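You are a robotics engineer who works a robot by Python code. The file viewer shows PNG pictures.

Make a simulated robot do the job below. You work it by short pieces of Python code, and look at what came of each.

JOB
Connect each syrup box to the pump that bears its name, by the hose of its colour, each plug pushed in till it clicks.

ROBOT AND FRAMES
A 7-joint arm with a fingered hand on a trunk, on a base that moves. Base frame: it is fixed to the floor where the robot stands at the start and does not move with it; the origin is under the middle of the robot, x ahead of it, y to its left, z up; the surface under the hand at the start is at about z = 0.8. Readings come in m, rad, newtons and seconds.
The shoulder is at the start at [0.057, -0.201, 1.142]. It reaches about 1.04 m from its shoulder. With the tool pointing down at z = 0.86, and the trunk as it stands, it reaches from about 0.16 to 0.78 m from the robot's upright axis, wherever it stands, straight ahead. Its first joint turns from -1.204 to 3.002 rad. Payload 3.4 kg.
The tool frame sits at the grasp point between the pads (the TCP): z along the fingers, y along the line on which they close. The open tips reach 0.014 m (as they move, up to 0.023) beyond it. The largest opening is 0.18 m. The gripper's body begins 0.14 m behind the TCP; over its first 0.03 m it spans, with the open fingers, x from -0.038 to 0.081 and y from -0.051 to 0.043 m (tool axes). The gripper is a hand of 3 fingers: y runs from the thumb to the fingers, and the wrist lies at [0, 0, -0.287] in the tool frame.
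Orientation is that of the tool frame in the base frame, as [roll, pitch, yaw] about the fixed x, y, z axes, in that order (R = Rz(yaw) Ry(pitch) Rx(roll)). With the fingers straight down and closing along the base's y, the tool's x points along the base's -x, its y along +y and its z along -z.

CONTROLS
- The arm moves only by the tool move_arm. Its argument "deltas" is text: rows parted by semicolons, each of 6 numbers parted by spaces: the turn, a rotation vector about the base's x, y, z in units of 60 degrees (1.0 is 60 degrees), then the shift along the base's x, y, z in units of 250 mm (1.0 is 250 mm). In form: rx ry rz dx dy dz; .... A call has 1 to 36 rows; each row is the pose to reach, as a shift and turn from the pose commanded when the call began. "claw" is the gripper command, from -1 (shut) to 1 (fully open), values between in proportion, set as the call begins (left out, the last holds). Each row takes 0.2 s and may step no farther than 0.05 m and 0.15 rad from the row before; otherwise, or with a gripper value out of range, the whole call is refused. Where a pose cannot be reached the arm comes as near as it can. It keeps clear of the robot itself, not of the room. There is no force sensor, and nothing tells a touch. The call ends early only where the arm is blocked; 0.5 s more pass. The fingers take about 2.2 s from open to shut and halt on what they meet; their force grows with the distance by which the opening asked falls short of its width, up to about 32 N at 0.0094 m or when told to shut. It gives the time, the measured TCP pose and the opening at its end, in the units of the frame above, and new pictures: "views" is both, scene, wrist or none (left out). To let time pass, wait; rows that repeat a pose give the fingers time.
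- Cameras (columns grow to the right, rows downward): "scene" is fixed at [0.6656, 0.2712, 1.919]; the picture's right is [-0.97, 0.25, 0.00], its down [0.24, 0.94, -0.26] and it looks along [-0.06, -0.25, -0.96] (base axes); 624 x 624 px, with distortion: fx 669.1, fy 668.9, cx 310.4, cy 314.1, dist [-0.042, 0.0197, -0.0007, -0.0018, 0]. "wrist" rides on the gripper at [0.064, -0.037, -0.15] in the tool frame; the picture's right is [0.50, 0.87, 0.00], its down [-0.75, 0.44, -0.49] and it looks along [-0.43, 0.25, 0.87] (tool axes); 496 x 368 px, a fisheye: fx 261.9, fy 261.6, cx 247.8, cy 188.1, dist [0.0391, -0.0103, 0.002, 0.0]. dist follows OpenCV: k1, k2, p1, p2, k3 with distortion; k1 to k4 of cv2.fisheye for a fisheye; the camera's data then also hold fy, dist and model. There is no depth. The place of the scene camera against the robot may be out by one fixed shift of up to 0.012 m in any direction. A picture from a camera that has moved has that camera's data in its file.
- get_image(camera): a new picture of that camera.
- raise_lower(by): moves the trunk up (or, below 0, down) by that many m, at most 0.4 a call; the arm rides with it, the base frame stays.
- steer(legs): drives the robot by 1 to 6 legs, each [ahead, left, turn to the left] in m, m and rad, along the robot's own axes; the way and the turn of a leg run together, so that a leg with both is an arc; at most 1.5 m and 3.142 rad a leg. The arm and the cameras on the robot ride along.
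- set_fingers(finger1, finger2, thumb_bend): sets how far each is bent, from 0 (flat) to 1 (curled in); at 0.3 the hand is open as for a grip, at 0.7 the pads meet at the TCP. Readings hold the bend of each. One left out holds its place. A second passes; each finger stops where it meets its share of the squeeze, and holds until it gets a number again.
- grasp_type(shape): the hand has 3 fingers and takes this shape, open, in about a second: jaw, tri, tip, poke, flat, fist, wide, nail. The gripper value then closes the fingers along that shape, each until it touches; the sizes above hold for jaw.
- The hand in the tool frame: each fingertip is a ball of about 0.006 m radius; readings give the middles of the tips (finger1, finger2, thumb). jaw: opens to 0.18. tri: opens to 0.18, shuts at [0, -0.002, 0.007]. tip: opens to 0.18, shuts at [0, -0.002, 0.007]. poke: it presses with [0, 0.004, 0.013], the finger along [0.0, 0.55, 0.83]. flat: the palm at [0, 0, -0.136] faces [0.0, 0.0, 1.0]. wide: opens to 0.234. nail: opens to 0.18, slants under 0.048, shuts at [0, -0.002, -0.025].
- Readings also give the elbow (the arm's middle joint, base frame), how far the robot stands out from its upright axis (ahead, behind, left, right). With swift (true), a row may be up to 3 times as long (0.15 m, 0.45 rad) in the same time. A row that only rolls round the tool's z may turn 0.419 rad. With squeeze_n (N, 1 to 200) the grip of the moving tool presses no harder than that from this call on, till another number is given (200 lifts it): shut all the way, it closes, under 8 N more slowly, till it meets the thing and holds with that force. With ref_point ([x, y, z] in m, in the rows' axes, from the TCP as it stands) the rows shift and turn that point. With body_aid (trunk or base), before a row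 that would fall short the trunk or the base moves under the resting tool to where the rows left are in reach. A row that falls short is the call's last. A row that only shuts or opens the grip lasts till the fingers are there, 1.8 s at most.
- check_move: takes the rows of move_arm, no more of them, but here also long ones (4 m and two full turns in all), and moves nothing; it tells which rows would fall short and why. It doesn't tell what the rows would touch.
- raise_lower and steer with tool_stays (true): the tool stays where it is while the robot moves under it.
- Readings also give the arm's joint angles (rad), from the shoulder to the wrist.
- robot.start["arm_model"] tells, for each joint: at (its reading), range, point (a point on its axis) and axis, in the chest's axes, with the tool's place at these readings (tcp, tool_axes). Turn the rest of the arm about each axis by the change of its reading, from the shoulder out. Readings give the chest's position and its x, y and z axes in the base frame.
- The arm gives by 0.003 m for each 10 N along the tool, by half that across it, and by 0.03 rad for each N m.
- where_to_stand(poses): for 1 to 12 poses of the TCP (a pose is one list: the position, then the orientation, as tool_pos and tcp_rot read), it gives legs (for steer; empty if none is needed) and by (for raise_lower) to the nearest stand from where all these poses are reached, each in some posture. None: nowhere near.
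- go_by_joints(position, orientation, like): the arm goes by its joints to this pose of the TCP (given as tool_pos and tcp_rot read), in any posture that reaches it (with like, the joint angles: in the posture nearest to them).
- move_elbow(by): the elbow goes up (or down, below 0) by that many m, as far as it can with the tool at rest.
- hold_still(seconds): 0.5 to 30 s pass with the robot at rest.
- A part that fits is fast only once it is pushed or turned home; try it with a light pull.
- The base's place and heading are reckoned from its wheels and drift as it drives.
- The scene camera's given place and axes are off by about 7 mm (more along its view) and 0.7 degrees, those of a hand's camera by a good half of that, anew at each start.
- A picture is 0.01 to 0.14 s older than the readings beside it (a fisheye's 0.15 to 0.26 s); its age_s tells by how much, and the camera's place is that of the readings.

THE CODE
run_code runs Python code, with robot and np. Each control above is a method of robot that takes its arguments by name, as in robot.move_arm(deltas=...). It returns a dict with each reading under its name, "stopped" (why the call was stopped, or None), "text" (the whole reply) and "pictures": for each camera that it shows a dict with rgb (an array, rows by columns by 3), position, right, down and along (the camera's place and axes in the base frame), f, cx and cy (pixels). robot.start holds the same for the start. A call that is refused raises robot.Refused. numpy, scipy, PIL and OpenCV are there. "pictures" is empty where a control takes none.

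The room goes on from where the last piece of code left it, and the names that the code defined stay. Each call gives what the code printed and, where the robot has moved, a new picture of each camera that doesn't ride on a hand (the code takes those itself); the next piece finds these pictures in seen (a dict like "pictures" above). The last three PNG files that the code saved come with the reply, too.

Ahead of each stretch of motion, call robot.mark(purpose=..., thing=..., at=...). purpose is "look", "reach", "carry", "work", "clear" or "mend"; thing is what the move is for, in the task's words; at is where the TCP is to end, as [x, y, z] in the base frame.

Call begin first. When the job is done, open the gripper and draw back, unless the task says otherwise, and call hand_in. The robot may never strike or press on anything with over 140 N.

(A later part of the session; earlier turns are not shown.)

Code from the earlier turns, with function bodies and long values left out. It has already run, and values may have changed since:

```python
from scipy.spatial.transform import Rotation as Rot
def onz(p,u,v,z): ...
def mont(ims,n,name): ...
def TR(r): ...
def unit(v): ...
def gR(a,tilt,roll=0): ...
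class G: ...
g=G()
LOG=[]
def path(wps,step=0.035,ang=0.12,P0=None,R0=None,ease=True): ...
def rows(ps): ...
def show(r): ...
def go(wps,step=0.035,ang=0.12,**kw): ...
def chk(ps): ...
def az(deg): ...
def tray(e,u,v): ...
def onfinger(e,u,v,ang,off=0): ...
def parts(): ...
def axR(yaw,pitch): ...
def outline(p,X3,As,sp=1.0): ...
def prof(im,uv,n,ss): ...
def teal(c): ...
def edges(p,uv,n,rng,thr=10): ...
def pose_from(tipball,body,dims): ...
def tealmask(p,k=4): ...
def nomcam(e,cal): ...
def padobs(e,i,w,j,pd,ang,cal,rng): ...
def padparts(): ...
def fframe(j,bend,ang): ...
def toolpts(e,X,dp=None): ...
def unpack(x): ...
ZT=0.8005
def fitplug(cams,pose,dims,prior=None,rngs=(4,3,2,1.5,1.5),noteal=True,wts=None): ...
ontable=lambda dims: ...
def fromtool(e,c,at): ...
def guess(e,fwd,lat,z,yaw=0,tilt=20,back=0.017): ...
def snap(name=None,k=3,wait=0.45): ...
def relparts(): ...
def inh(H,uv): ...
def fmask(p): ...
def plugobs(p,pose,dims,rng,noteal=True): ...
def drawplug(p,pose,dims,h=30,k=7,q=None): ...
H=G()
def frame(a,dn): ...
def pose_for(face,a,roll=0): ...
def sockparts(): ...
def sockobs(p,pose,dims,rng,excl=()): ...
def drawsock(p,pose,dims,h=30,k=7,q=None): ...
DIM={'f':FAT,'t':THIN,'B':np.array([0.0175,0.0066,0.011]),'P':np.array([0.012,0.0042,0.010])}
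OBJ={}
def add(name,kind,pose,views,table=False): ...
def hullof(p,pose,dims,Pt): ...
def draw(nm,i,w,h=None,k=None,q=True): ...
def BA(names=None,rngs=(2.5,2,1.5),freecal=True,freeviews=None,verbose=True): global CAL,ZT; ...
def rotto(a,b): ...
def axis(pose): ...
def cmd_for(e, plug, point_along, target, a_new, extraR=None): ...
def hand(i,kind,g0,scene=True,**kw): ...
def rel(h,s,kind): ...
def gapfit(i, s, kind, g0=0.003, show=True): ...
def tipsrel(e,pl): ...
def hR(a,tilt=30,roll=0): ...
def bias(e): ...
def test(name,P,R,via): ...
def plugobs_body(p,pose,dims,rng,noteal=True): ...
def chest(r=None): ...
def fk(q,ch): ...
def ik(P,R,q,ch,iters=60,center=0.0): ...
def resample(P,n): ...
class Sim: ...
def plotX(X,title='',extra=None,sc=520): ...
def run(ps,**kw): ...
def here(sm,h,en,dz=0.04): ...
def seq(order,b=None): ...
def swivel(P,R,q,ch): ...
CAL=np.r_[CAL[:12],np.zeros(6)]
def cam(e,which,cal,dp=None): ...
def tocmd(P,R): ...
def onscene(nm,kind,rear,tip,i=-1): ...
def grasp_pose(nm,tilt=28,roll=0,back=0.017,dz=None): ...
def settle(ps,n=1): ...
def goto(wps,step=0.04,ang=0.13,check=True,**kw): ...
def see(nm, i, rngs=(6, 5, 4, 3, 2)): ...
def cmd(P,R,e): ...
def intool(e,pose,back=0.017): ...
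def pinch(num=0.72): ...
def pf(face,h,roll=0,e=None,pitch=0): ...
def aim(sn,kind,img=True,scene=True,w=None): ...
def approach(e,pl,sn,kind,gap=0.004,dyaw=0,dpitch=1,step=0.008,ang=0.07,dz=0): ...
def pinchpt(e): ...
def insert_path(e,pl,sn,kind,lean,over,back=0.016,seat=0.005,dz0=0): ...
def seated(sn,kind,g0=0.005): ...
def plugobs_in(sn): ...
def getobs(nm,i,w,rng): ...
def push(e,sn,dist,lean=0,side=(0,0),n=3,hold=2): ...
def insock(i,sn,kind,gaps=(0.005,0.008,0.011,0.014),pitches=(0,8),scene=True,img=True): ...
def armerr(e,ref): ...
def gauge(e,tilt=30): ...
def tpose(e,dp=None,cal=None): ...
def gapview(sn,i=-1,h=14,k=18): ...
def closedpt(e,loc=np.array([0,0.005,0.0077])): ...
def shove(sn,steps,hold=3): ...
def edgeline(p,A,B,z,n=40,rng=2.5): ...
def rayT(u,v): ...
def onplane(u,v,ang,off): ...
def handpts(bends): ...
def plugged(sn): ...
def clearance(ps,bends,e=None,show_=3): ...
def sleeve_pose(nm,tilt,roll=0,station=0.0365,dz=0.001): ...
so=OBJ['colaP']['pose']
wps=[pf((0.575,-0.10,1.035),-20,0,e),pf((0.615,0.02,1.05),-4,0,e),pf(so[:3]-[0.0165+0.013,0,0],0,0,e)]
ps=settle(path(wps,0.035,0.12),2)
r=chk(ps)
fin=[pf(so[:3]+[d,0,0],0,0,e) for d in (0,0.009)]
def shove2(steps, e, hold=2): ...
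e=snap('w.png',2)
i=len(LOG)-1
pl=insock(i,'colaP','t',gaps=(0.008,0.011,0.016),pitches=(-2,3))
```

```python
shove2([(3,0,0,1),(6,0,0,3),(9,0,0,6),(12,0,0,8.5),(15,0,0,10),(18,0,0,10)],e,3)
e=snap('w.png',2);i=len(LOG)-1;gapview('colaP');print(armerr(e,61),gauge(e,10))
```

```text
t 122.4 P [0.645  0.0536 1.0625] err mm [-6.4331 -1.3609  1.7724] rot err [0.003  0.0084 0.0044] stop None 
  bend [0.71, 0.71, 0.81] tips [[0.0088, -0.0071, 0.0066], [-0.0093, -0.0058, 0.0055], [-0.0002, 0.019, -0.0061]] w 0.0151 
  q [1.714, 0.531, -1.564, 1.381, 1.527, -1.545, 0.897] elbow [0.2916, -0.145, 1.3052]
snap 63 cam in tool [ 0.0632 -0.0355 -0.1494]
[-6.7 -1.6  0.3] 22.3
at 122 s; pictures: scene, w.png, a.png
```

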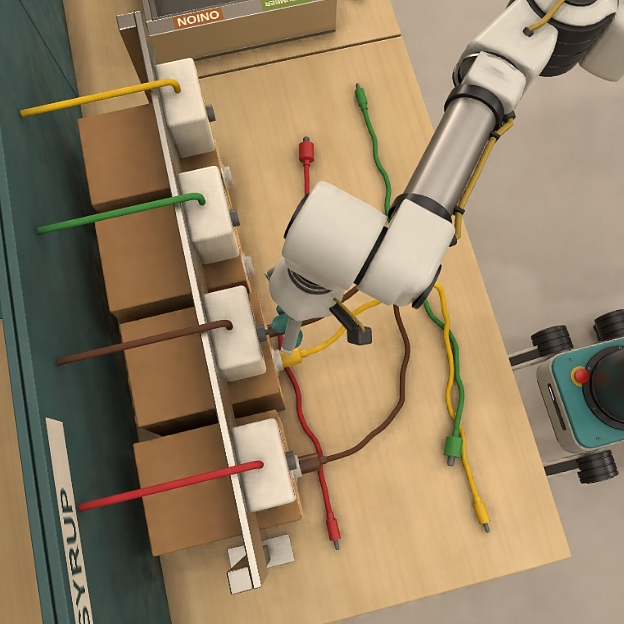

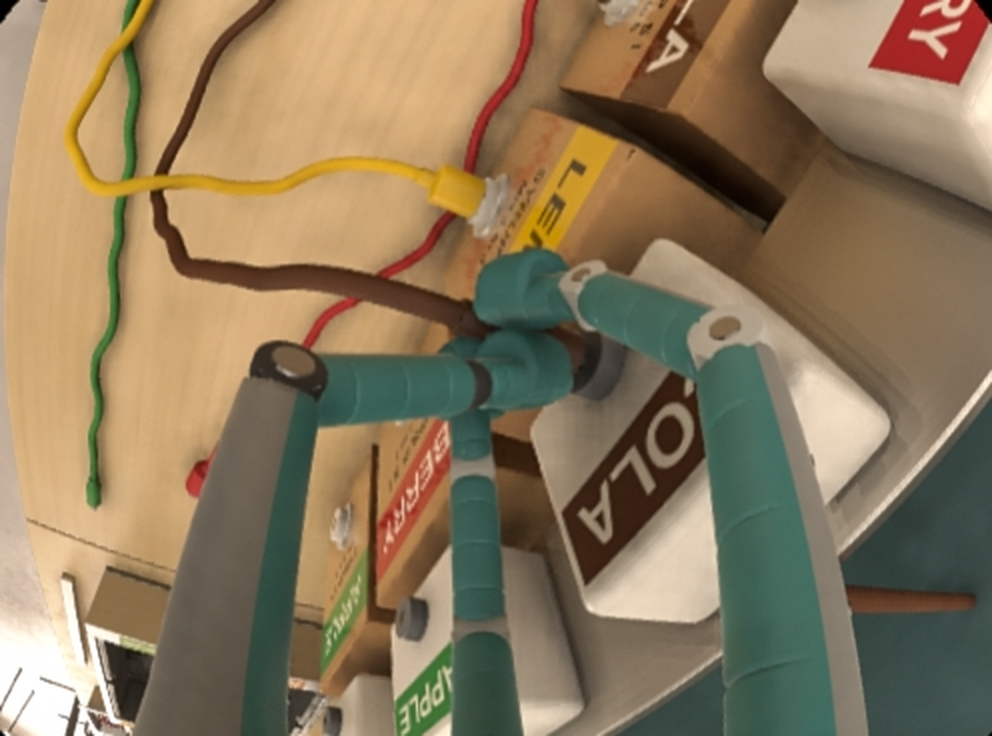

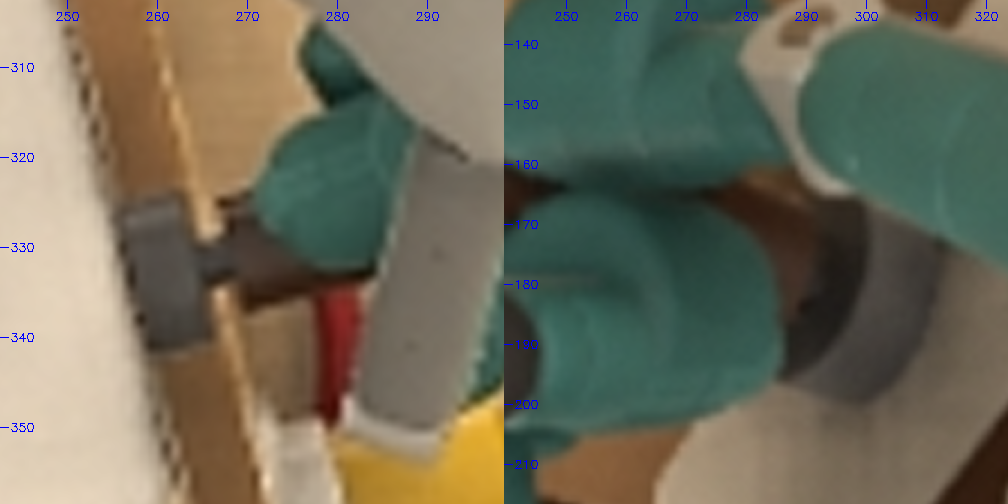

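```python
pl=insock(i,'colaP','t',gaps=(0.004,0.006),pitches=(-3,0,3))
so=OBJ['colaP']['pose']
for k in (61,62,63): print(k,((pinchpt(LOG[k])-so[:3])*1000).round(1), (LOG[k]['dp'][3:]*1000).round(1))
```

```text
score 41
face [-4.4 -0.8  0.4] pin ball [ 8.4 -0.4  0.9] tip gap -12.0 yaw,pitch [1.6 2.3]
tips in plug frame mm [[-35.7, 9.0, 4.1], [-35.8, -9.1, 5.3], [-12.1, -1.7, 20.0]] radial [ 9.9 10.6 20.1]
in tool: fwd 0.0115 lat -0.0011 z 0.0131 | yaw -4.0 tilt 7.3
61 [-55.1   0.7   5.8] [2.  1.  0.8]
62 [-47.9   0.1   5.2] [ 0.7  1.4 -0. ]
63 [-40.3  -1.9   3.6] [ 0.4  1.1 -0.1]
at 122 s; pictures: a.png
```

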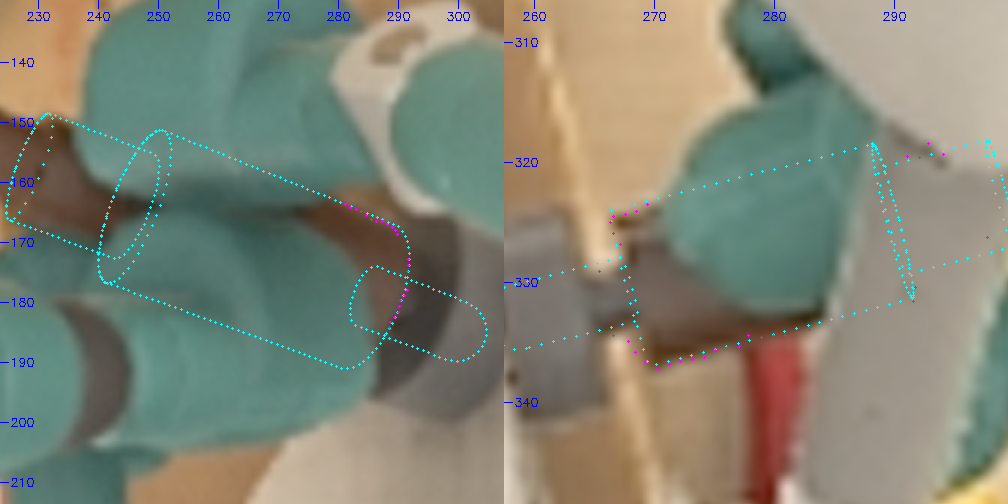

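```python
shove2([(1,1,1),(3,1.6,1.6),(5,2,2)],e,3)
e=snap('w.png',2);i=len(LOG)-1;gapview('colaP');print(armerr(e,61),gauge(e,10),((pinchpt(e)-so[:3])*1000).round(1))
```

```text
t 123.7 P [0.6523 0.0559 1.0633] err mm [-4.1331 -1.0609  0.5724] rot err [0.0011 0.0105 0.0024] stop None 
  bend [0.71, 0.71, 0.81] tips [[0.0088, -0.0071, 0.0066], [-0.0104, -0.0071, 0.0052], [-0.0002, 0.019, -0.0061]] w 0.0154 
  q [1.712, 0.511, -1.562, 1.346, 1.527, -1.548, 0.883] elbow [0.2939, -0.135, 1.3041]
snap 64 cam in tool [ 0.0636 -0.0371 -0.1497]
[-5.2 -1.  -0.9] 25.7 [-34.8  -1.    4.7]
at 124 s; pictures: scene, w.png, a.png
```

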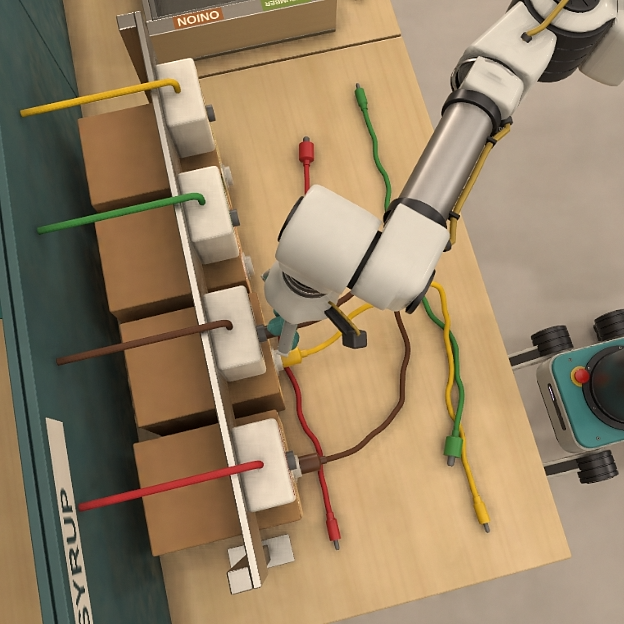

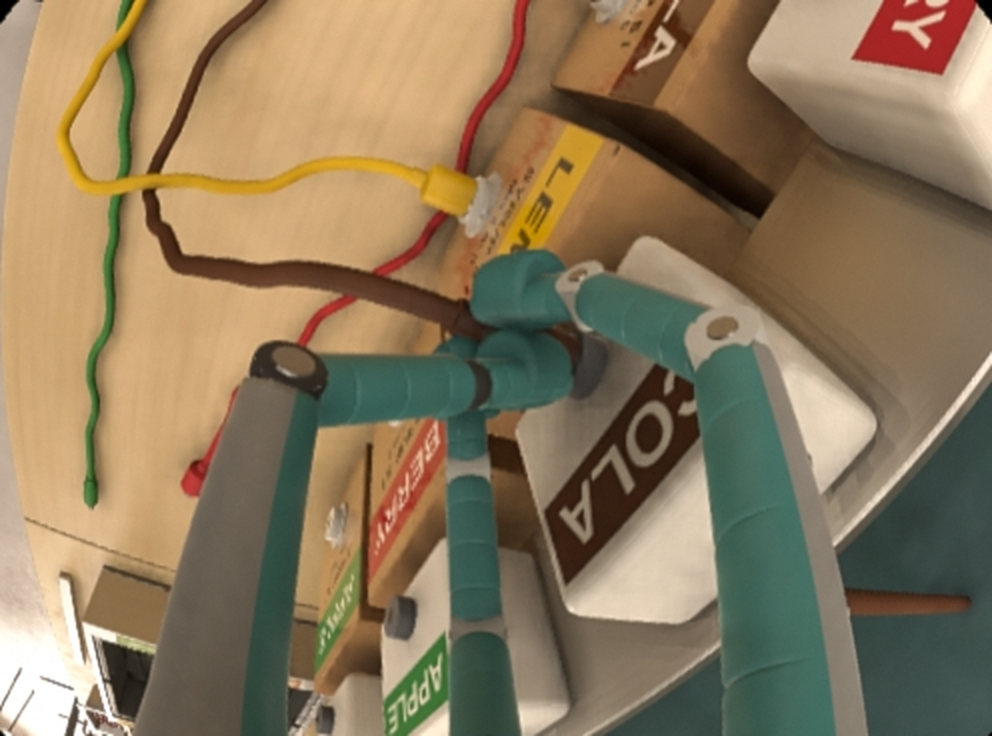

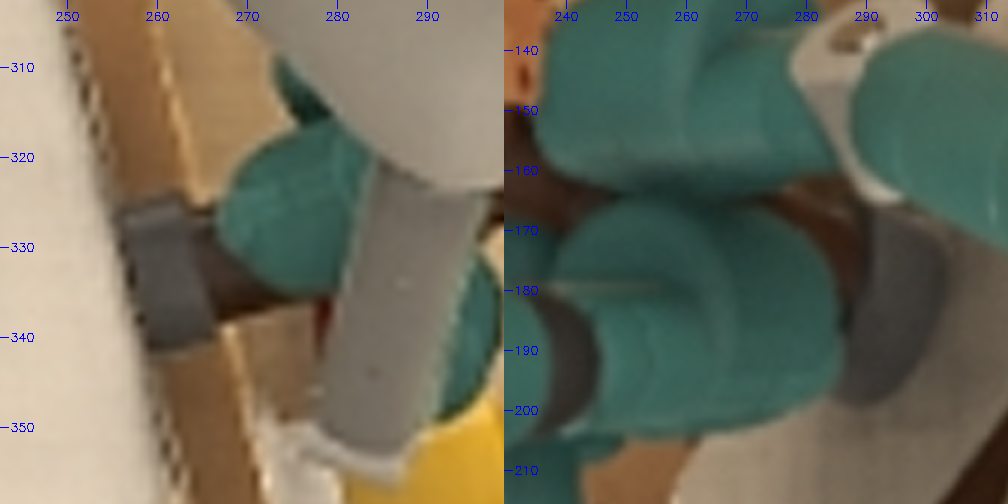

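```python
robot.mark(purpose='work',thing='light pull on brown plug in COLA pump',at=[0.641,0.056,1.062])
shove2([(-5,-0.3,-0.5),(-10,-0.7,-1),(-14,-1,-1),(-16.5,-1,-1)],e,2)
e=snap('w.png',2);i=len(LOG)-1;gapview('colaP');print(armerr(e,61),gauge(e,10),((pinchpt(e)-so[:3])*1000).round(1))
```

```text
t 125.0 P [0.6393 0.0552 1.0632] err mm [-0.6331 -0.7609  1.4724] rot err [0.0017 0.0015 0.0023] stop None 
  bend [0.68, 0.69, 0.81] tips [[0.0099, 0.002, 0.0081], [-0.0096, 0.0035, 0.0072], [-0.0002, 0.019, -0.0061]] w 0.0091 
  q [1.712, 0.557, -1.553, 1.438, 1.517, -1.546, 0.929] elbow [0.2836, -0.1508, 1.3067]
snap 65 cam in tool [ 0.0624 -0.0352 -0.1501]
[-0.6 -1.1  0.4] -9.1 [-36.6  -1.6   4.8]
at 125 s; pictures: scene, w.png, a.png
```

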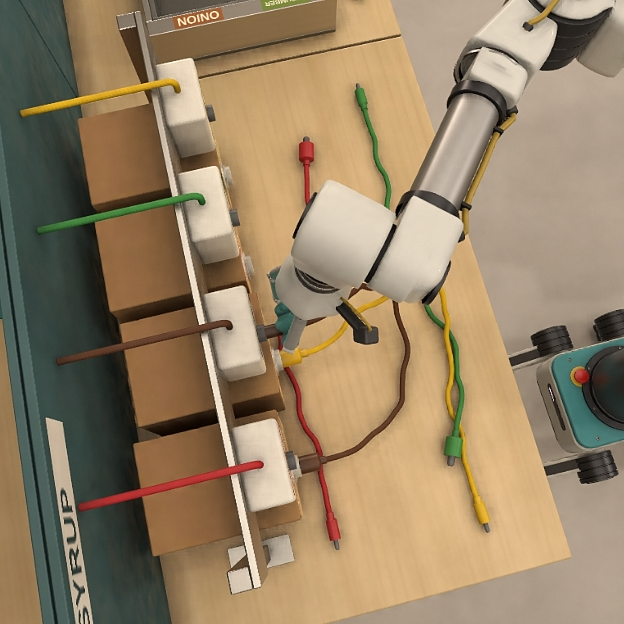

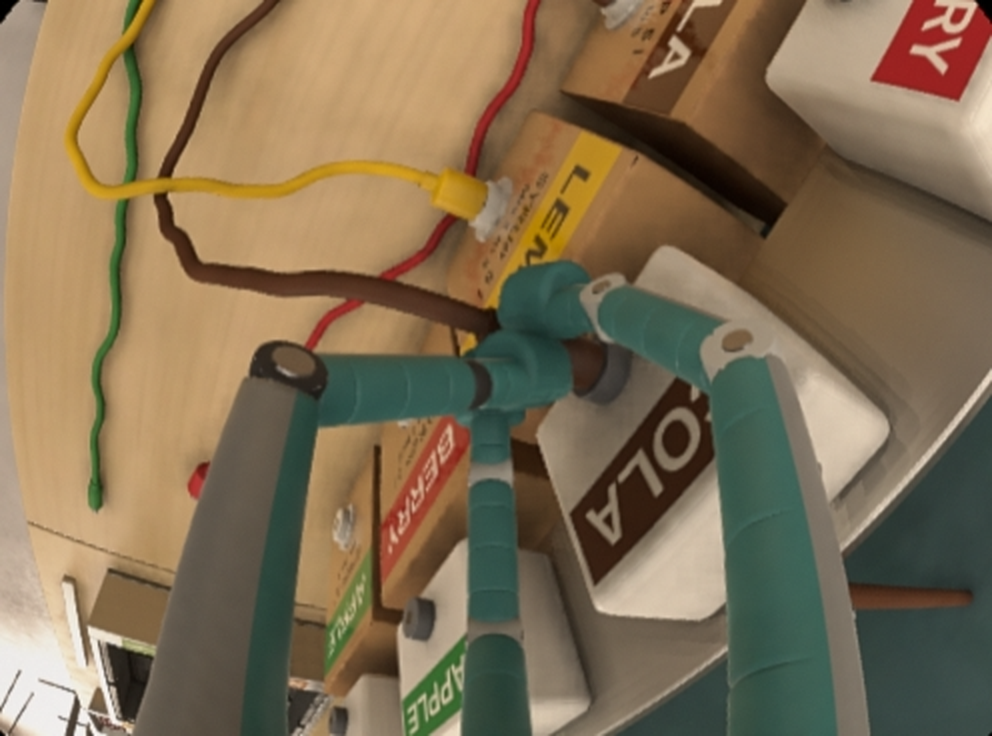

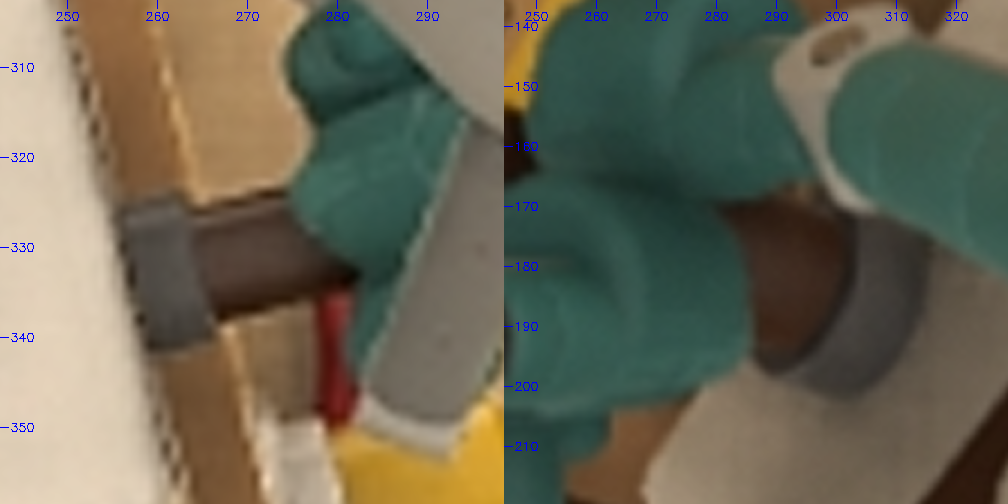

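```python
plugged('colaP')
onscene('rf2','f',(306.5,161),(306,136.5),54);OBJ['rf2']['views']=[(54,'s'),(62,'s')]
pp,_=fitplug([cam(LOG[54],'s',CAL)],OBJ['rf2']['pose'],DIM['f'],ontable(DIM['f']),rngs=(3,2,1.5));OBJ['rf2']['pose']=pp
see('rf2',57);BA(['rf2'],freecal=False,freeviews=[57])
mont([draw('rf2',57,'w',42,6),draw('rf2',62,'s',21,12)],2,'a.png')
Pg,Rg=sleeve_pose('rf2',20,0,station=0.0385,dz=0.0);Pc,Rc_=cmd(Pg,Rg,LOG[56]);Ph=Pc-Rc_[:,2]*0.05
wps=[(g.P+[-0.008,-0.002,0.03],g.R),(np.array([0.60,-0.06,1.075]),hR(az(-22),13,0)),(np.array([0.56,-0.2,0.96]),hR(az(-75),18,0)),(Ph,Rc_)]
ps=settle(path(wps,0.045,0.13),2);print(len(ps));clearance(ps,(0.6,0.6,0.83),LOG[60]);clearance([(Pc,Rc_)],(0.6,0.6,0.83),LOG[56]);chk(ps);
```

```text
fit [ 0.5335 -0.3367  0.8132] [-103.3636   -0.0343] n [68] rms 0.17
fit [ 0.5317 -0.3378  0.8124] [-103.9024   -0.35  ] n [157] rms 0.69
rf2 moved by [-1.8 -1.1 -0.8]
rms px 0.31461072485510017 291
57 [ 0.     -0.0002 -0.      0.0007  0.0003 -0.0002]
rf2 [ 0.5332 -0.3369  0.813 ] [-103.9   -0.4] sd [0.2 0.3 0.4] [0.4 0.6]
19
clear mm [('plugcolaP', np.float64(20.8), 'row', 0, 'pt', 17), ('pumpcolaP', np.float64(23.1), 'row', 0, 'pt', 11), ('colaP', np.float64(31.2), 'row', 0, 'pt', 17), ('pumpgreenP', np.float64(41.6), 'row', 15, 'pt', 58)]
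clear mm [('table', np.float64(10.1), 'row', 0, 'pt', 17), ('boxgreenB', np.float64(40.5), 'row', 0, 'pt', 58), ('boxberryB', np.float64(42.6), 'row', 0, 'pt', 58), ('pumplemonP', np.float64(55.3), 'row', 0, 'pt', 58)]
every row is in reach
fingertips at the last pose, as now bent (base frame): [[0.556, -0.276, 0.859], [0.537, -0.272, 0.86], [0.543, -0.286, 0.878]]
at 125 s; pictures: scene, a.png
```

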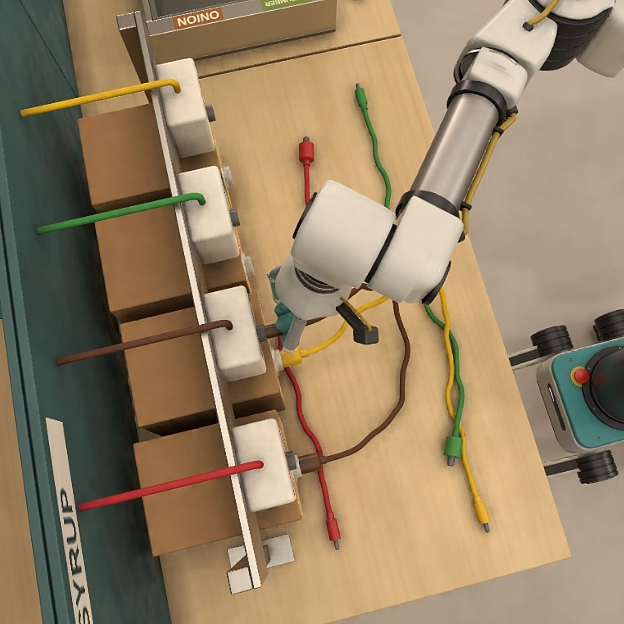

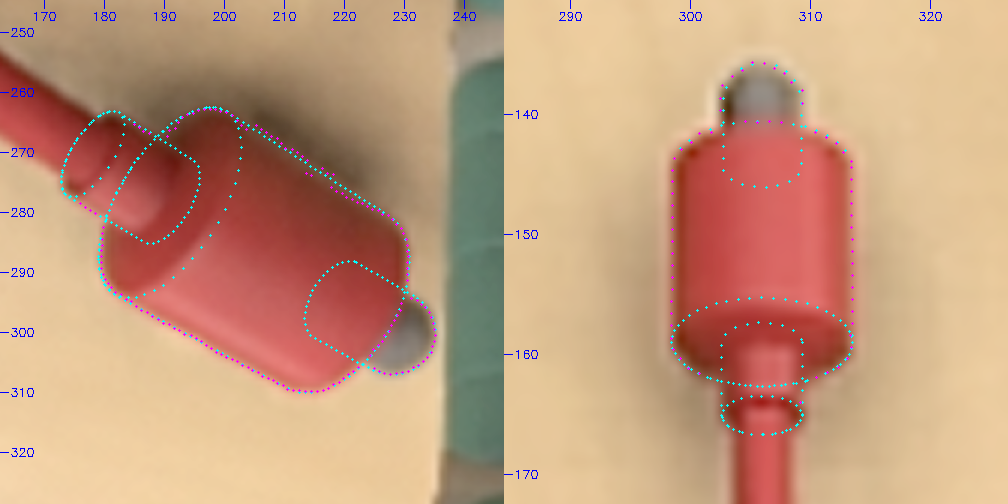

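```python
robot.mark(purpose='clear',thing='brown hose plug in COLA pump',at=[0.632,0.054,1.092])
g.last=robot.set_fingers(finger1=0.6,finger2=0.6,thumb_bend=0.83);show(g.last)
Ph=Pc-Rc_[:,2]*0.03
robot.mark(purpose='reach',thing='red hose, fat plug',at=Pc.round(3).tolist())
wps=[(g.P+[-0.008,-0.002,0.03],g.R),(np.array([0.60,-0.06,1.075]),hR(az(-22),13,0)),(np.array([0.56,-0.2,0.96]),hR(az(-75),18,0)),(Ph,Rc_)]
ps=settle(path(wps,0.045,0.13),2);run(ps)
e=snap('w.png',2);i=len(LOG)-1
see('rf2',i);BA(['rf2'],freecal=False,freeviews=[i,57])
mont([draw('rf2',i,'w',42,6)],1,'a.png')
```

```text
t 126.1 P [0.6394 0.0539 1.0628] err mm [-0.5331 -2.0609  1.0724] rot err [0.0017 0.0015 0.0023] stop None 
  bend [0.6, 0.6, 0.83] tips [[0.0257, 0.0141, 0.0071], [-0.0259, 0.0137, 0.007], [0.0008, 0.0225, -0.0081]] w 0.0162 
  q [1.714, 0.557, -1.553, 1.438, 1.517, -1.548, 0.93] elbow [0.285, -0.1536, 1.3053]
t 130.2 P [ 0.5449 -0.2752  0.8461] err mm [-0.9375 -0.0566  0.0467] rot err [ 0.0033  0.0041 -0.0004] stop None 
  bend [0.6, 0.6, 0.83] tips [[0.0249, 0.014, 0.0067], [-0.0251, 0.0139, 0.0069], [0.0008, 0.0225, -0.0081]] w 0.0162 
  q [1.426, 0.855, -1.728, 1.312, 1.271, -1.501, 2.334] elbow [0.2175, -0.2473, 1.2138]
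snap 66 cam in tool [ 0.0658 -0.0369 -0.1508]
fit [ 0.5322 -0.3361  0.8128] [-103.7504   -0.9354] n [71] rms 0.51
rf2 moved by [-1.   0.8 -0.2]
rms px 0.3156729111577257 358
66 [-0.0003 -0.0002  0.0003  0.001  -0.0005  0.0002]
57 [ 0.0002 -0.0002  0.      0.0006  0.0004 -0.0002]
rf2 [ 0.5331 -0.3368  0.8129] [-103.9   -0.7] sd [0.2 0.3 0.4] [0.3 0.5]
at 130 s; pictures: scene, w.png, a.png
```

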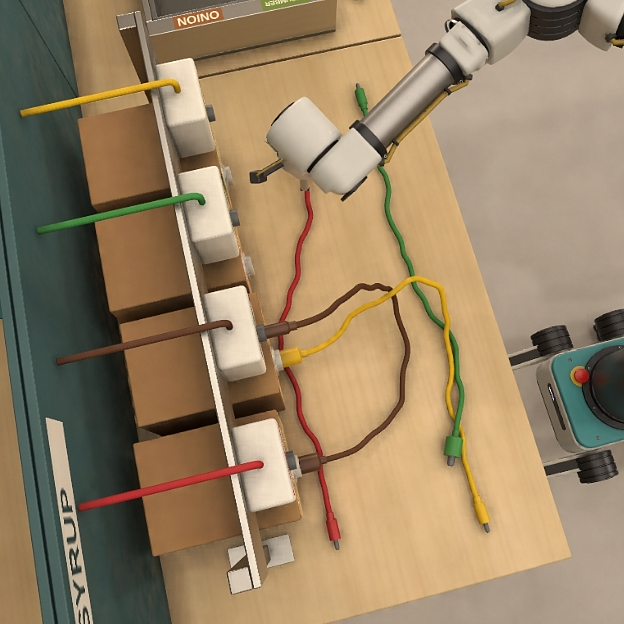

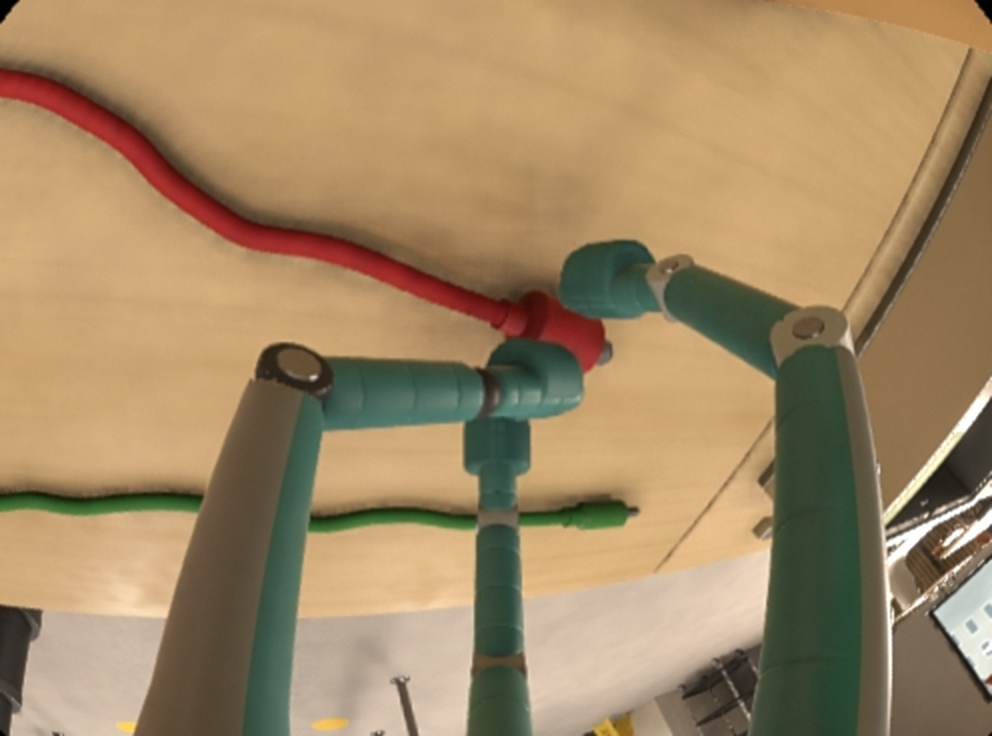

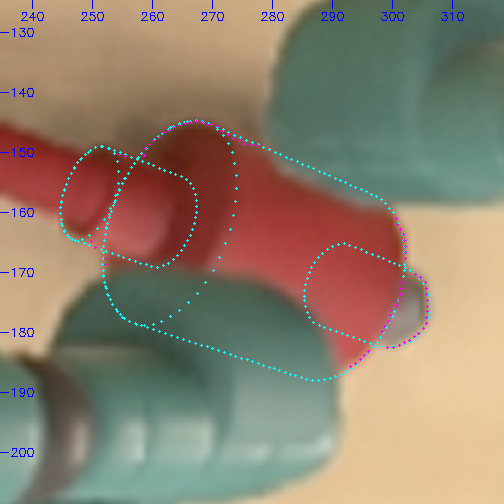

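```python
Pg,Rg=sleeve_pose('rf2',20,0,station=0.0378,dz=0.0012);Pc,Rc_=cmd(Pg,Rg,e)
ps=settle(path([(Pc,Rc_)],0.015,0.1),2);run(ps)
e=snap();tipsrel(e,OBJ['rf2']['pose']);im0=draw('rf2',len(LOG)-1,'w',42,6)
T=(toolpts(e,e['tips'])-OBJ['rf2']['pose'][:3])@axR(*OBJ['rf2']['pose'][3:])
if abs(T[:2,2].mean())<0.0045 and abs(T[:2,1].mean())<0.004:
    pinch(0.72)
    e=snap('w.png',2);i=len(LOG)-1
    ps0=OBJ['rf2']['pose'].copy();ps0[:3]-=axis(ps0)*0.004
    pl=hand(i,'f',ps0,scene=False);tipsrel(e,pl);H.c,H.a=intool(e,pl)
    mont([im0,draw('h%d'%i,i,'w',42,6)],2,'a.png')
```

```text
t 131.1 P [ 0.5415 -0.2869  0.8212] err mm [ 1.0476 -2.2805  2.139 ] rot err [-0.0012  0.0022  0.0045] stop None 
  bend [0.6, 0.6, 0.83] tips [[0.0249, 0.014, 0.0067], [-0.0251, 0.0139, 0.0069], [0.0008, 0.0225, -0.0081]] w 0.0162 
  q [1.382, 0.857, -1.731, 1.292, 1.243, -1.456, 2.334] elbow [0.2111, -0.2494, 1.2016]
snap 67 cam in tool [ 0.0637 -0.0384 -0.1499]
tips in plug frame mm [[-30.9, 25.0, 5.7], [-30.7, -25.0, 5.4], [-28.1, 0.9, 22.5]] radial [25.6 25.6 22.5]
at 131 s; pictures: scene
```

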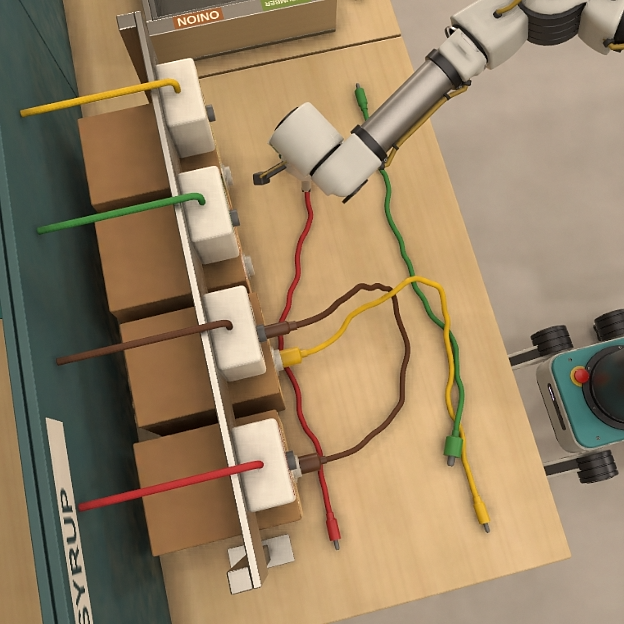

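```python
pinch(0.72)
e=snap('w.png',2);i=len(LOG)-1
ps0=OBJ['rf2']['pose'].copy();ps0[:3]-=axis(ps0)*0.004
pl=hand(i,'f',ps0,scene=False);tipsrel(e,pl);H.c,H.a=intool(e,pl)
mont([im0,draw('h%d'%i,i,'w',42,6)],2,'a.png')
```

```text
t 132.4 P [ 0.5419 -0.2856  0.8219] err mm [ 1.4476 -0.9805  2.839 ] rot err [-0.0012  0.0022  0.0065] stop None 
  bend [0.68, 0.68, 0.83] tips [[0.0082, 0.0041, 0.0066], [-0.0091, 0.0049, 0.007], [0.0008, 0.0225, -0.0081]] w 0.0111 
  q [1.382, 0.857, -1.731, 1.293, 1.243, -1.456, 2.335] elbow [0.2125, -0.2483, 1.1999]
snap 68 cam in tool [ 0.0637 -0.0378 -0.1494]
fit [ 0.536  -0.3333  0.818 ] [-103.0572    7.3342] n [63] rms 0.39
tips in plug frame mm [[-36.8, 7.1, 2.9], [-36.1, -10.2, 2.7], [-22.2, -0.5, 21.3]] radial [ 7.7 10.5 21.3]
in tool: fwd 0.0228 lat -0.0013 z 0.0139 | yaw -0.6 tilt 12.9
at 133 s; pictures: scene, w.png, a.png
```

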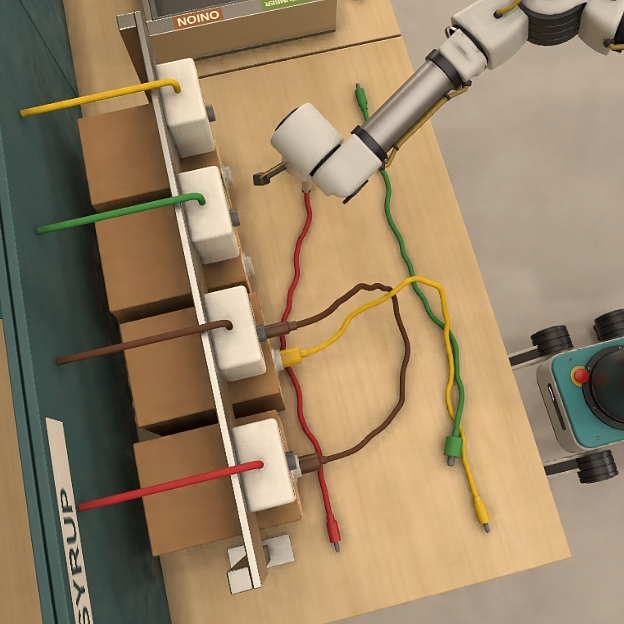

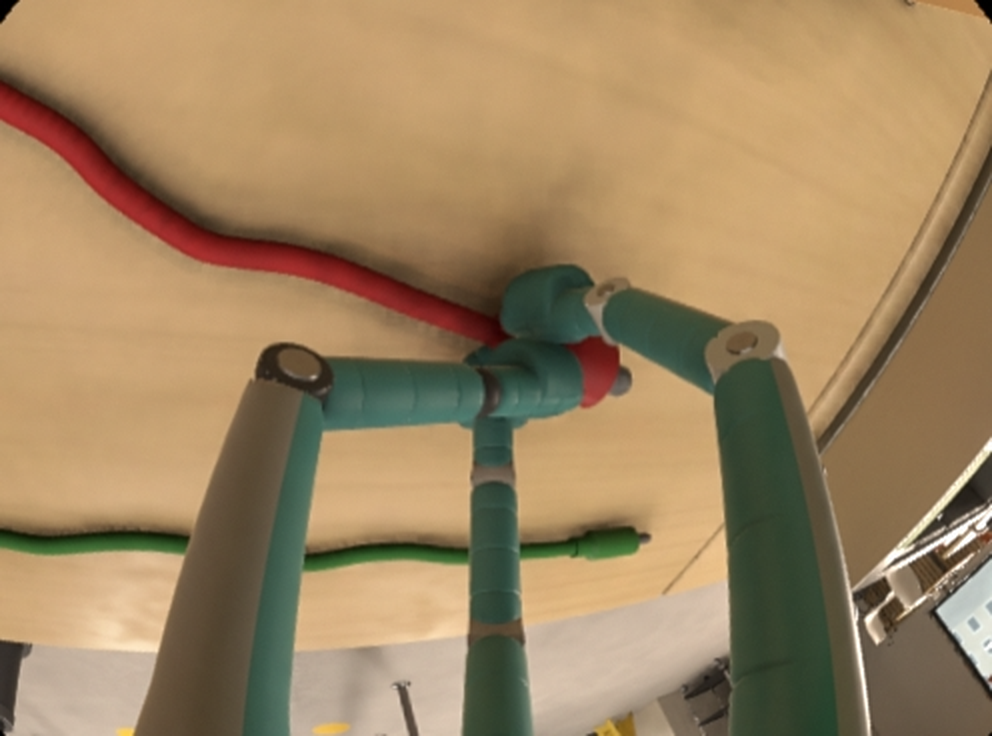

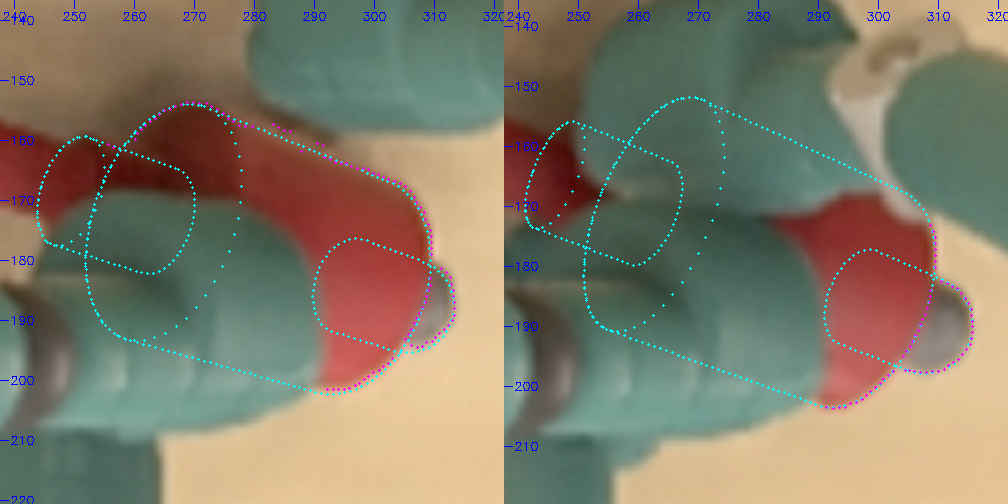

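```python
so=OBJ['berryB']['pose']
robot.mark(purpose='carry',thing='red hose, fat plug to BERRY box',at=[0.612,-0.114,0.858])
wps=[pf((0.54,-0.325,0.85),-97,0,e,5),pf((0.565,-0.26,0.885),-58,0,e),pf((0.60,-0.16,0.875),-14,0,e),pf(so[:3]-[0.017+0.012,0,0],0,0,e)]
ps=settle(path(wps,0.035,0.12),2);print(len(ps));clearance(ps,(0.69,0.69,0.83),e);r=chk(ps)
fin=[pf(so[:3]+[d,0,0],0,0,e) for d in (0,0.009)];clearance(fin,(0.69,0.69,0.83),e)
if 'every row' in r['text']:
    run(ps)
    e,pl=aim('berryB','f',w='w.png');tipsrel(e,pl)
```

```text
19
clear mm [('table', np.float64(28.7), 'row', 0, 'pt', 35), ('berryB', np.float64(44.4), 'row', 17, 'pt', 53), ('boxgreenB', np.float64(49.5), 'row', 0, 'pt', 58), ('boxberryB', np.float64(50.3), 'row', 0, 'pt', 58)]
every row is in reach
fingertips at the last pose, as now bent (base frame): [[0.612, -0.106, 0.851], [0.611, -0.124, 0.851], [0.625, -0.115, 0.869]]
clear mm [('berryB', np.float64(6.7), 'row', 1, 'pt', 53), ('boxberryB', np.float64(19.3), 'row', 1, 'pt', 53), ('greenP', np.float64(30.5), 'row', 1, 'pt', 54), ('boxlemonB', np.float64(35.2), 'row', 1, 'pt', 5)]
t 136.7 P [ 0.6052 -0.1138  0.8567] err mm [ 0.4034 -0.0004  1.3473] rot err [-0.     -0.0004 -0.0009] stop None 
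  bend [0.68, 0.68, 0.83] tips [[0.008, 0.0087, 0.0067], [-0.0091, 0.0057, 0.0068], [0.0008, 0.0225, -0.0081]] w 0.0088 
  q [1.466, 0.892, -1.724, 1.573, 1.319, -1.145, 0.773] elbow [0.2058, -0.2606, 1.2212]
snap 69 cam in tool [ 0.0629 -0.0372 -0.1503]
fit [ 0.6546 -0.125   0.846 ] [-9.5655 -0.9292] n [74] rms 0.52
rms px 0.30923942251113506 507
69 [0.     0.0001 0.0003 0.0003 0.0004 0.0003]
h69 [ 0.655  -0.1246  0.8463] [-8.8 -1.3] sd [0.4 0.3 0.6] [0.7 0.8]
berryB [ 0.6806 -0.1197  0.8483] [0. 0.] sd [0.2 0.3 0.4] [0.5 0.1]
face [-25.7  -4.9  -2. ] pin ball [-14.7  -6.6  -2.2] tip gap 8.8 yaw,pitch [-8.8 -1.3]
in tool: fwd 0.0267 lat 0.0021 z 0.0161 | yaw 7.9 tilt 14.3
tips in plug frame mm [[-37.9, 7.3, 4.7], [-38.4, -10.1, 3.8], [-27.3, 1.4, 22.4]] radial [ 8.6 10.8 22.5]
at 137 s; pictures: scene, w.png, a.png
```

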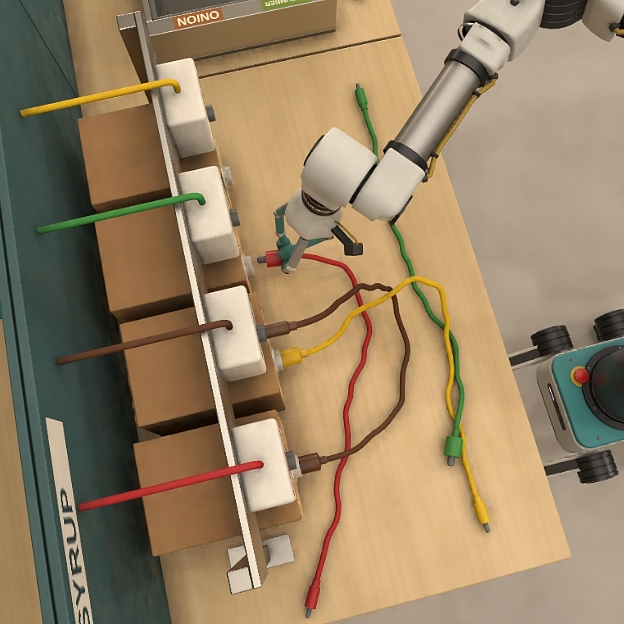

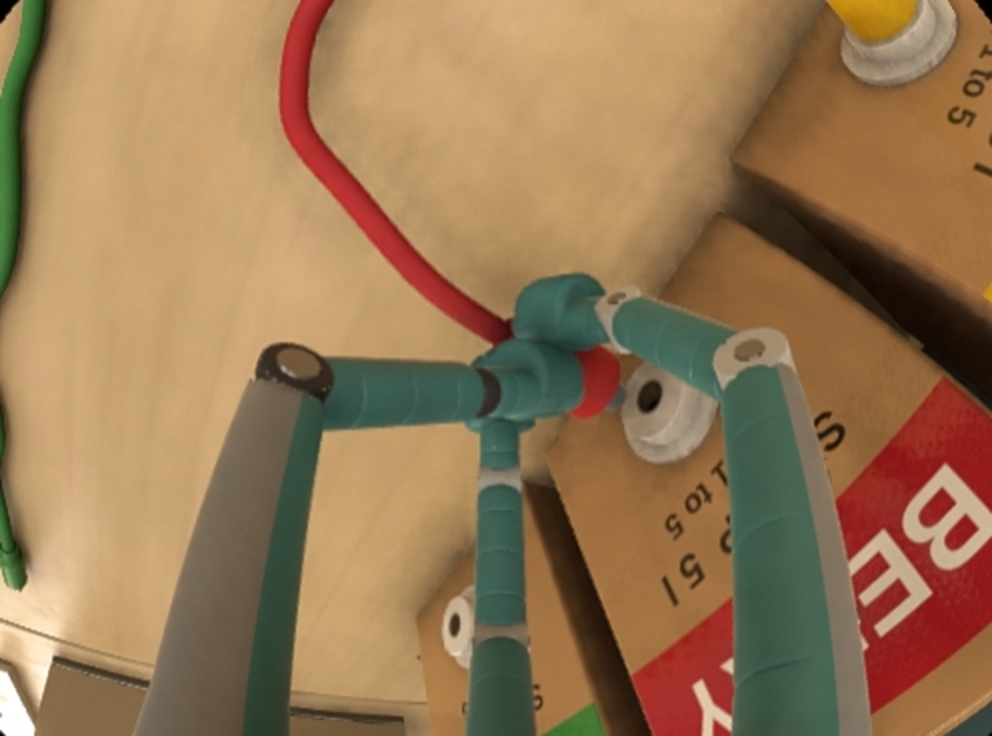

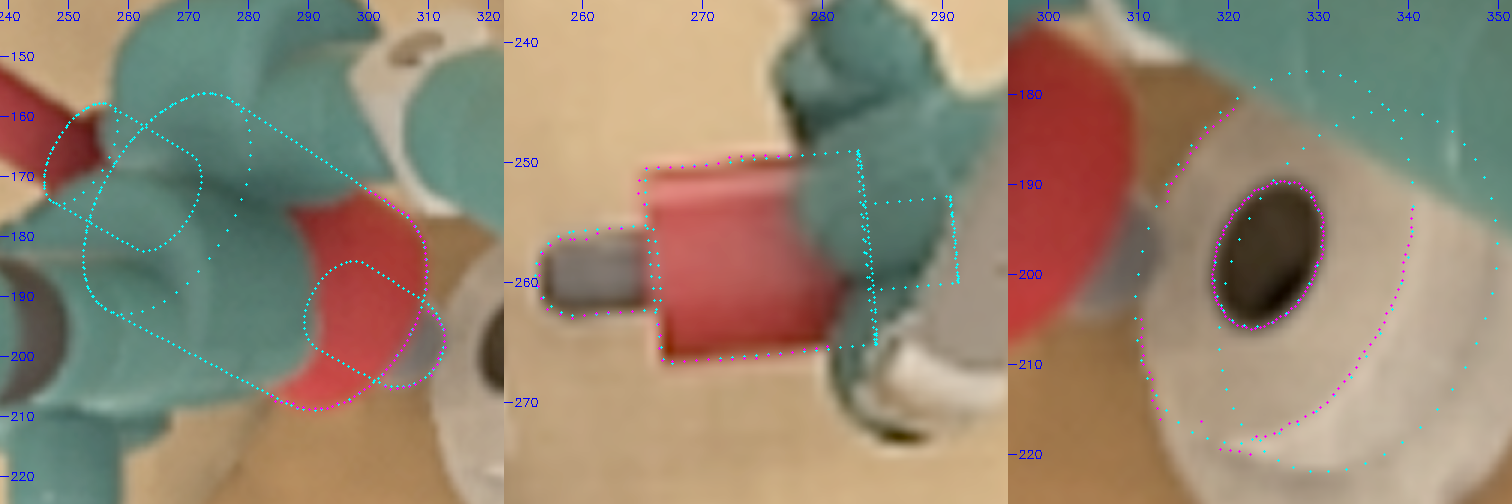

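```python
OBJ['berryB']['pose'][3:]=0
print('red thin tip',onz(cam(e,'s',CAL),309,616,ZT+0.009))
approach(e,pl,'berryB','f',gap=0.003,dyaw=1.0,dpitch=0,step=0.006,ang=0.06,dz=0.0003)
e,pl=aim('berryB','f',w='w.png');tipsrel(e,pl)
```

```text
red thin tip [0.7206 0.4461 0.8084]
t 138.0 P [ 0.6108 -0.1165  0.8594] err mm [0.8553 0.6434 2.7996] rot err [0.0062 0.0002 0.0006] stop None 
  bend [0.68, 0.68, 0.83] tips [[0.008, 0.0087, 0.0067], [-0.0091, 0.0057, 0.0068], [0.0008, 0.0225, -0.0081]] w 0.0085 
  q [1.489, 0.908, -1.744, 1.557, 1.372, -1.093, 0.56] elbow [0.2036, -0.2627, 1.2263]
snap 70 cam in tool [ 0.062  -0.0381 -0.1498]
fit [ 0.662  -0.1216  0.8479] [0.4528 0.8693] n [76] rms 0.85
rms px 0.35484259436020177 646
70 [-0.      0.0003 -0.0001 -0.0005  0.0001 -0.0003]
h70 [ 0.6607 -0.1212  0.8483] [0.6 0.7] sd [0.4 0.2 0.5] [0.7 0.8]
berryB [ 0.6806 -0.1197  0.8483] [0. 0.] sd [0.2 0.1 0.2] [0.5 0.1]
face [-19.9  -1.5   0. ] pin ball [-8.8 -1.4  0.1] tip gap 2.8 yaw,pitch [0.6 0.7]
in tool: fwd 0.0272 lat 0.0032 z 0.0170 | yaw 8.3 tilt 13.5
tips in plug frame mm [[-38.8, 8.1, 5.8], [-39.2, -9.2, 4.8], [-27.9, 2.2, 23.3]] radial [10.  10.4 23.4]
at 138 s; pictures: scene, w.png, a.png
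```

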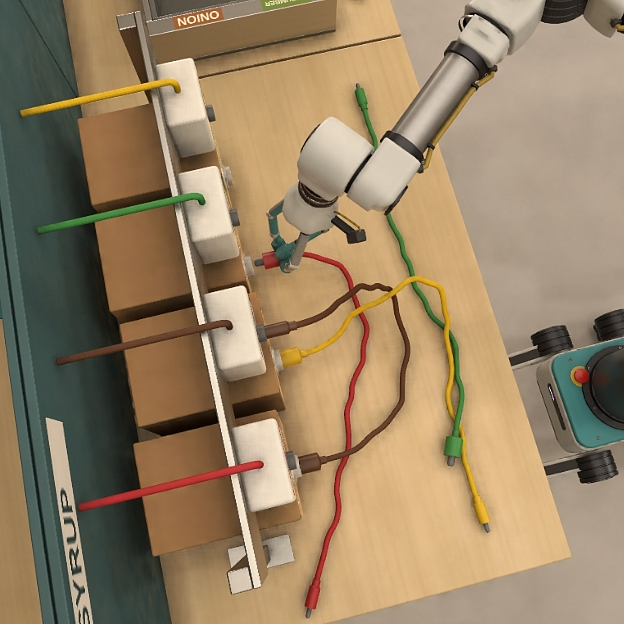

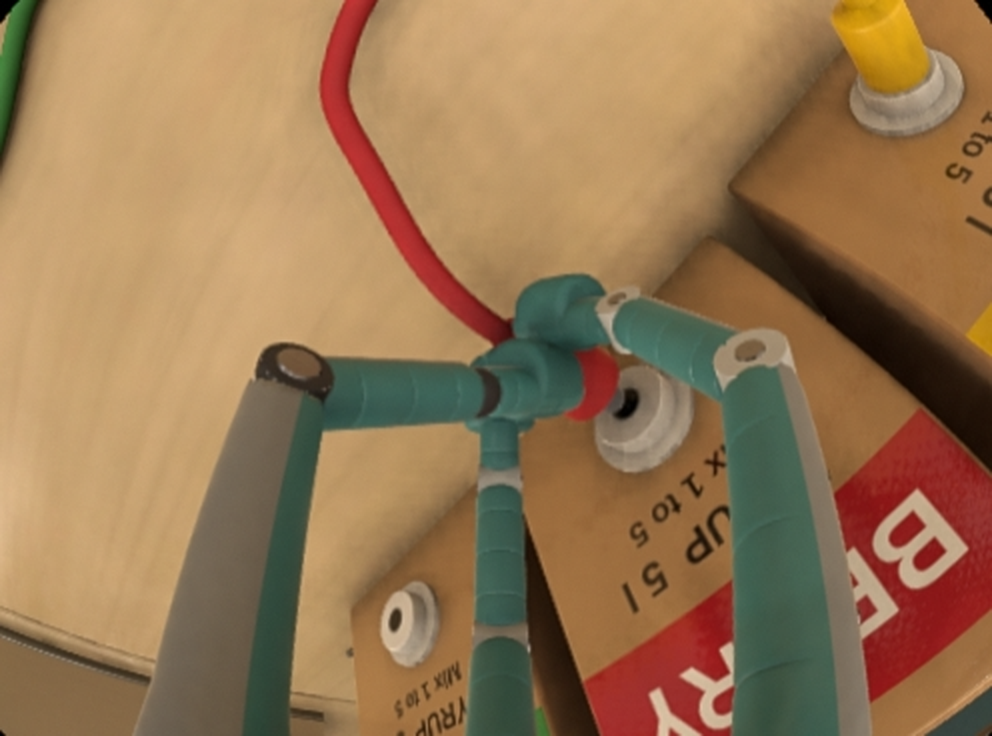

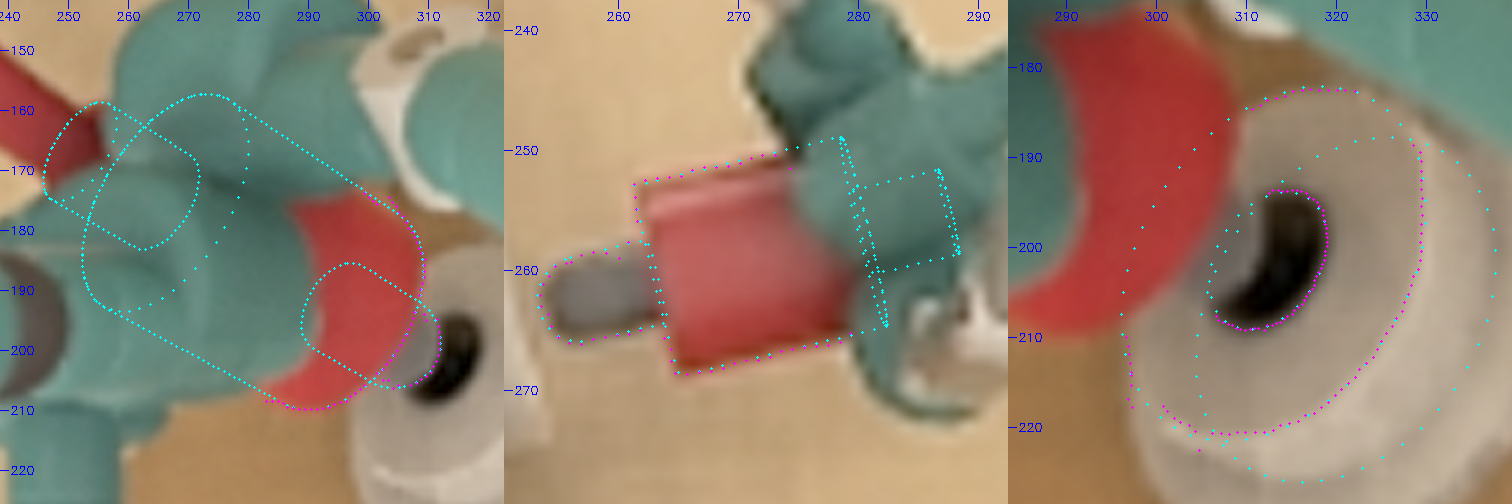

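```python
robot.mark(purpose='work',thing='red hose, fat plug into BERRY box',at=[0.64,-0.114,0.859])
eref=len(LOG)-1;so=OBJ['berryB']['pose']
shove2([(1.5,1.3,0),(4.5,1.5,0),(8,1.6,0.1),(12,1.7,0.3),(16,1.9,0.7),(20,2.2,1.3),(24,2.5,2),(28,2.7,2.6),(31,2.9,3.2)],e,3)
e=snap('w.png',2);i=len(LOG)-1;gapview('berryB');print(armerr(e,eref),gauge(e,13),((pinchpt(e)-so[:3])*1000).round(1),((pinchpt(LOG[eref])-so[:3])*1000).round(1))
```

```text
t 140.4 P [ 0.633  -0.1167  0.8599] err mm [-7.9447 -2.4566  0.0996] rot err [ 0.003   0.0078 -0.0014] stop None 
  bend [0.7, 0.7, 0.83] tips [[0.0087, 0.0016, 0.0064], [-0.0092, -0.0018, 0.0051], [0.0008, 0.0225, -0.0081]] w 0.0128 
  q [1.484, 0.834, -1.723, 1.429, 1.41, -1.107, 0.497] elbow [0.2244, -0.2426, 1.2254]
snap 71 cam in tool [ 0.0646 -0.035  -0.1502]
[-7.  -1.7 -1.7] -0.6 [-42.3  -2.2   5.5] [-59.   -2.5   4.8]
at 140 s; pictures: scene, w.png, a.png
```

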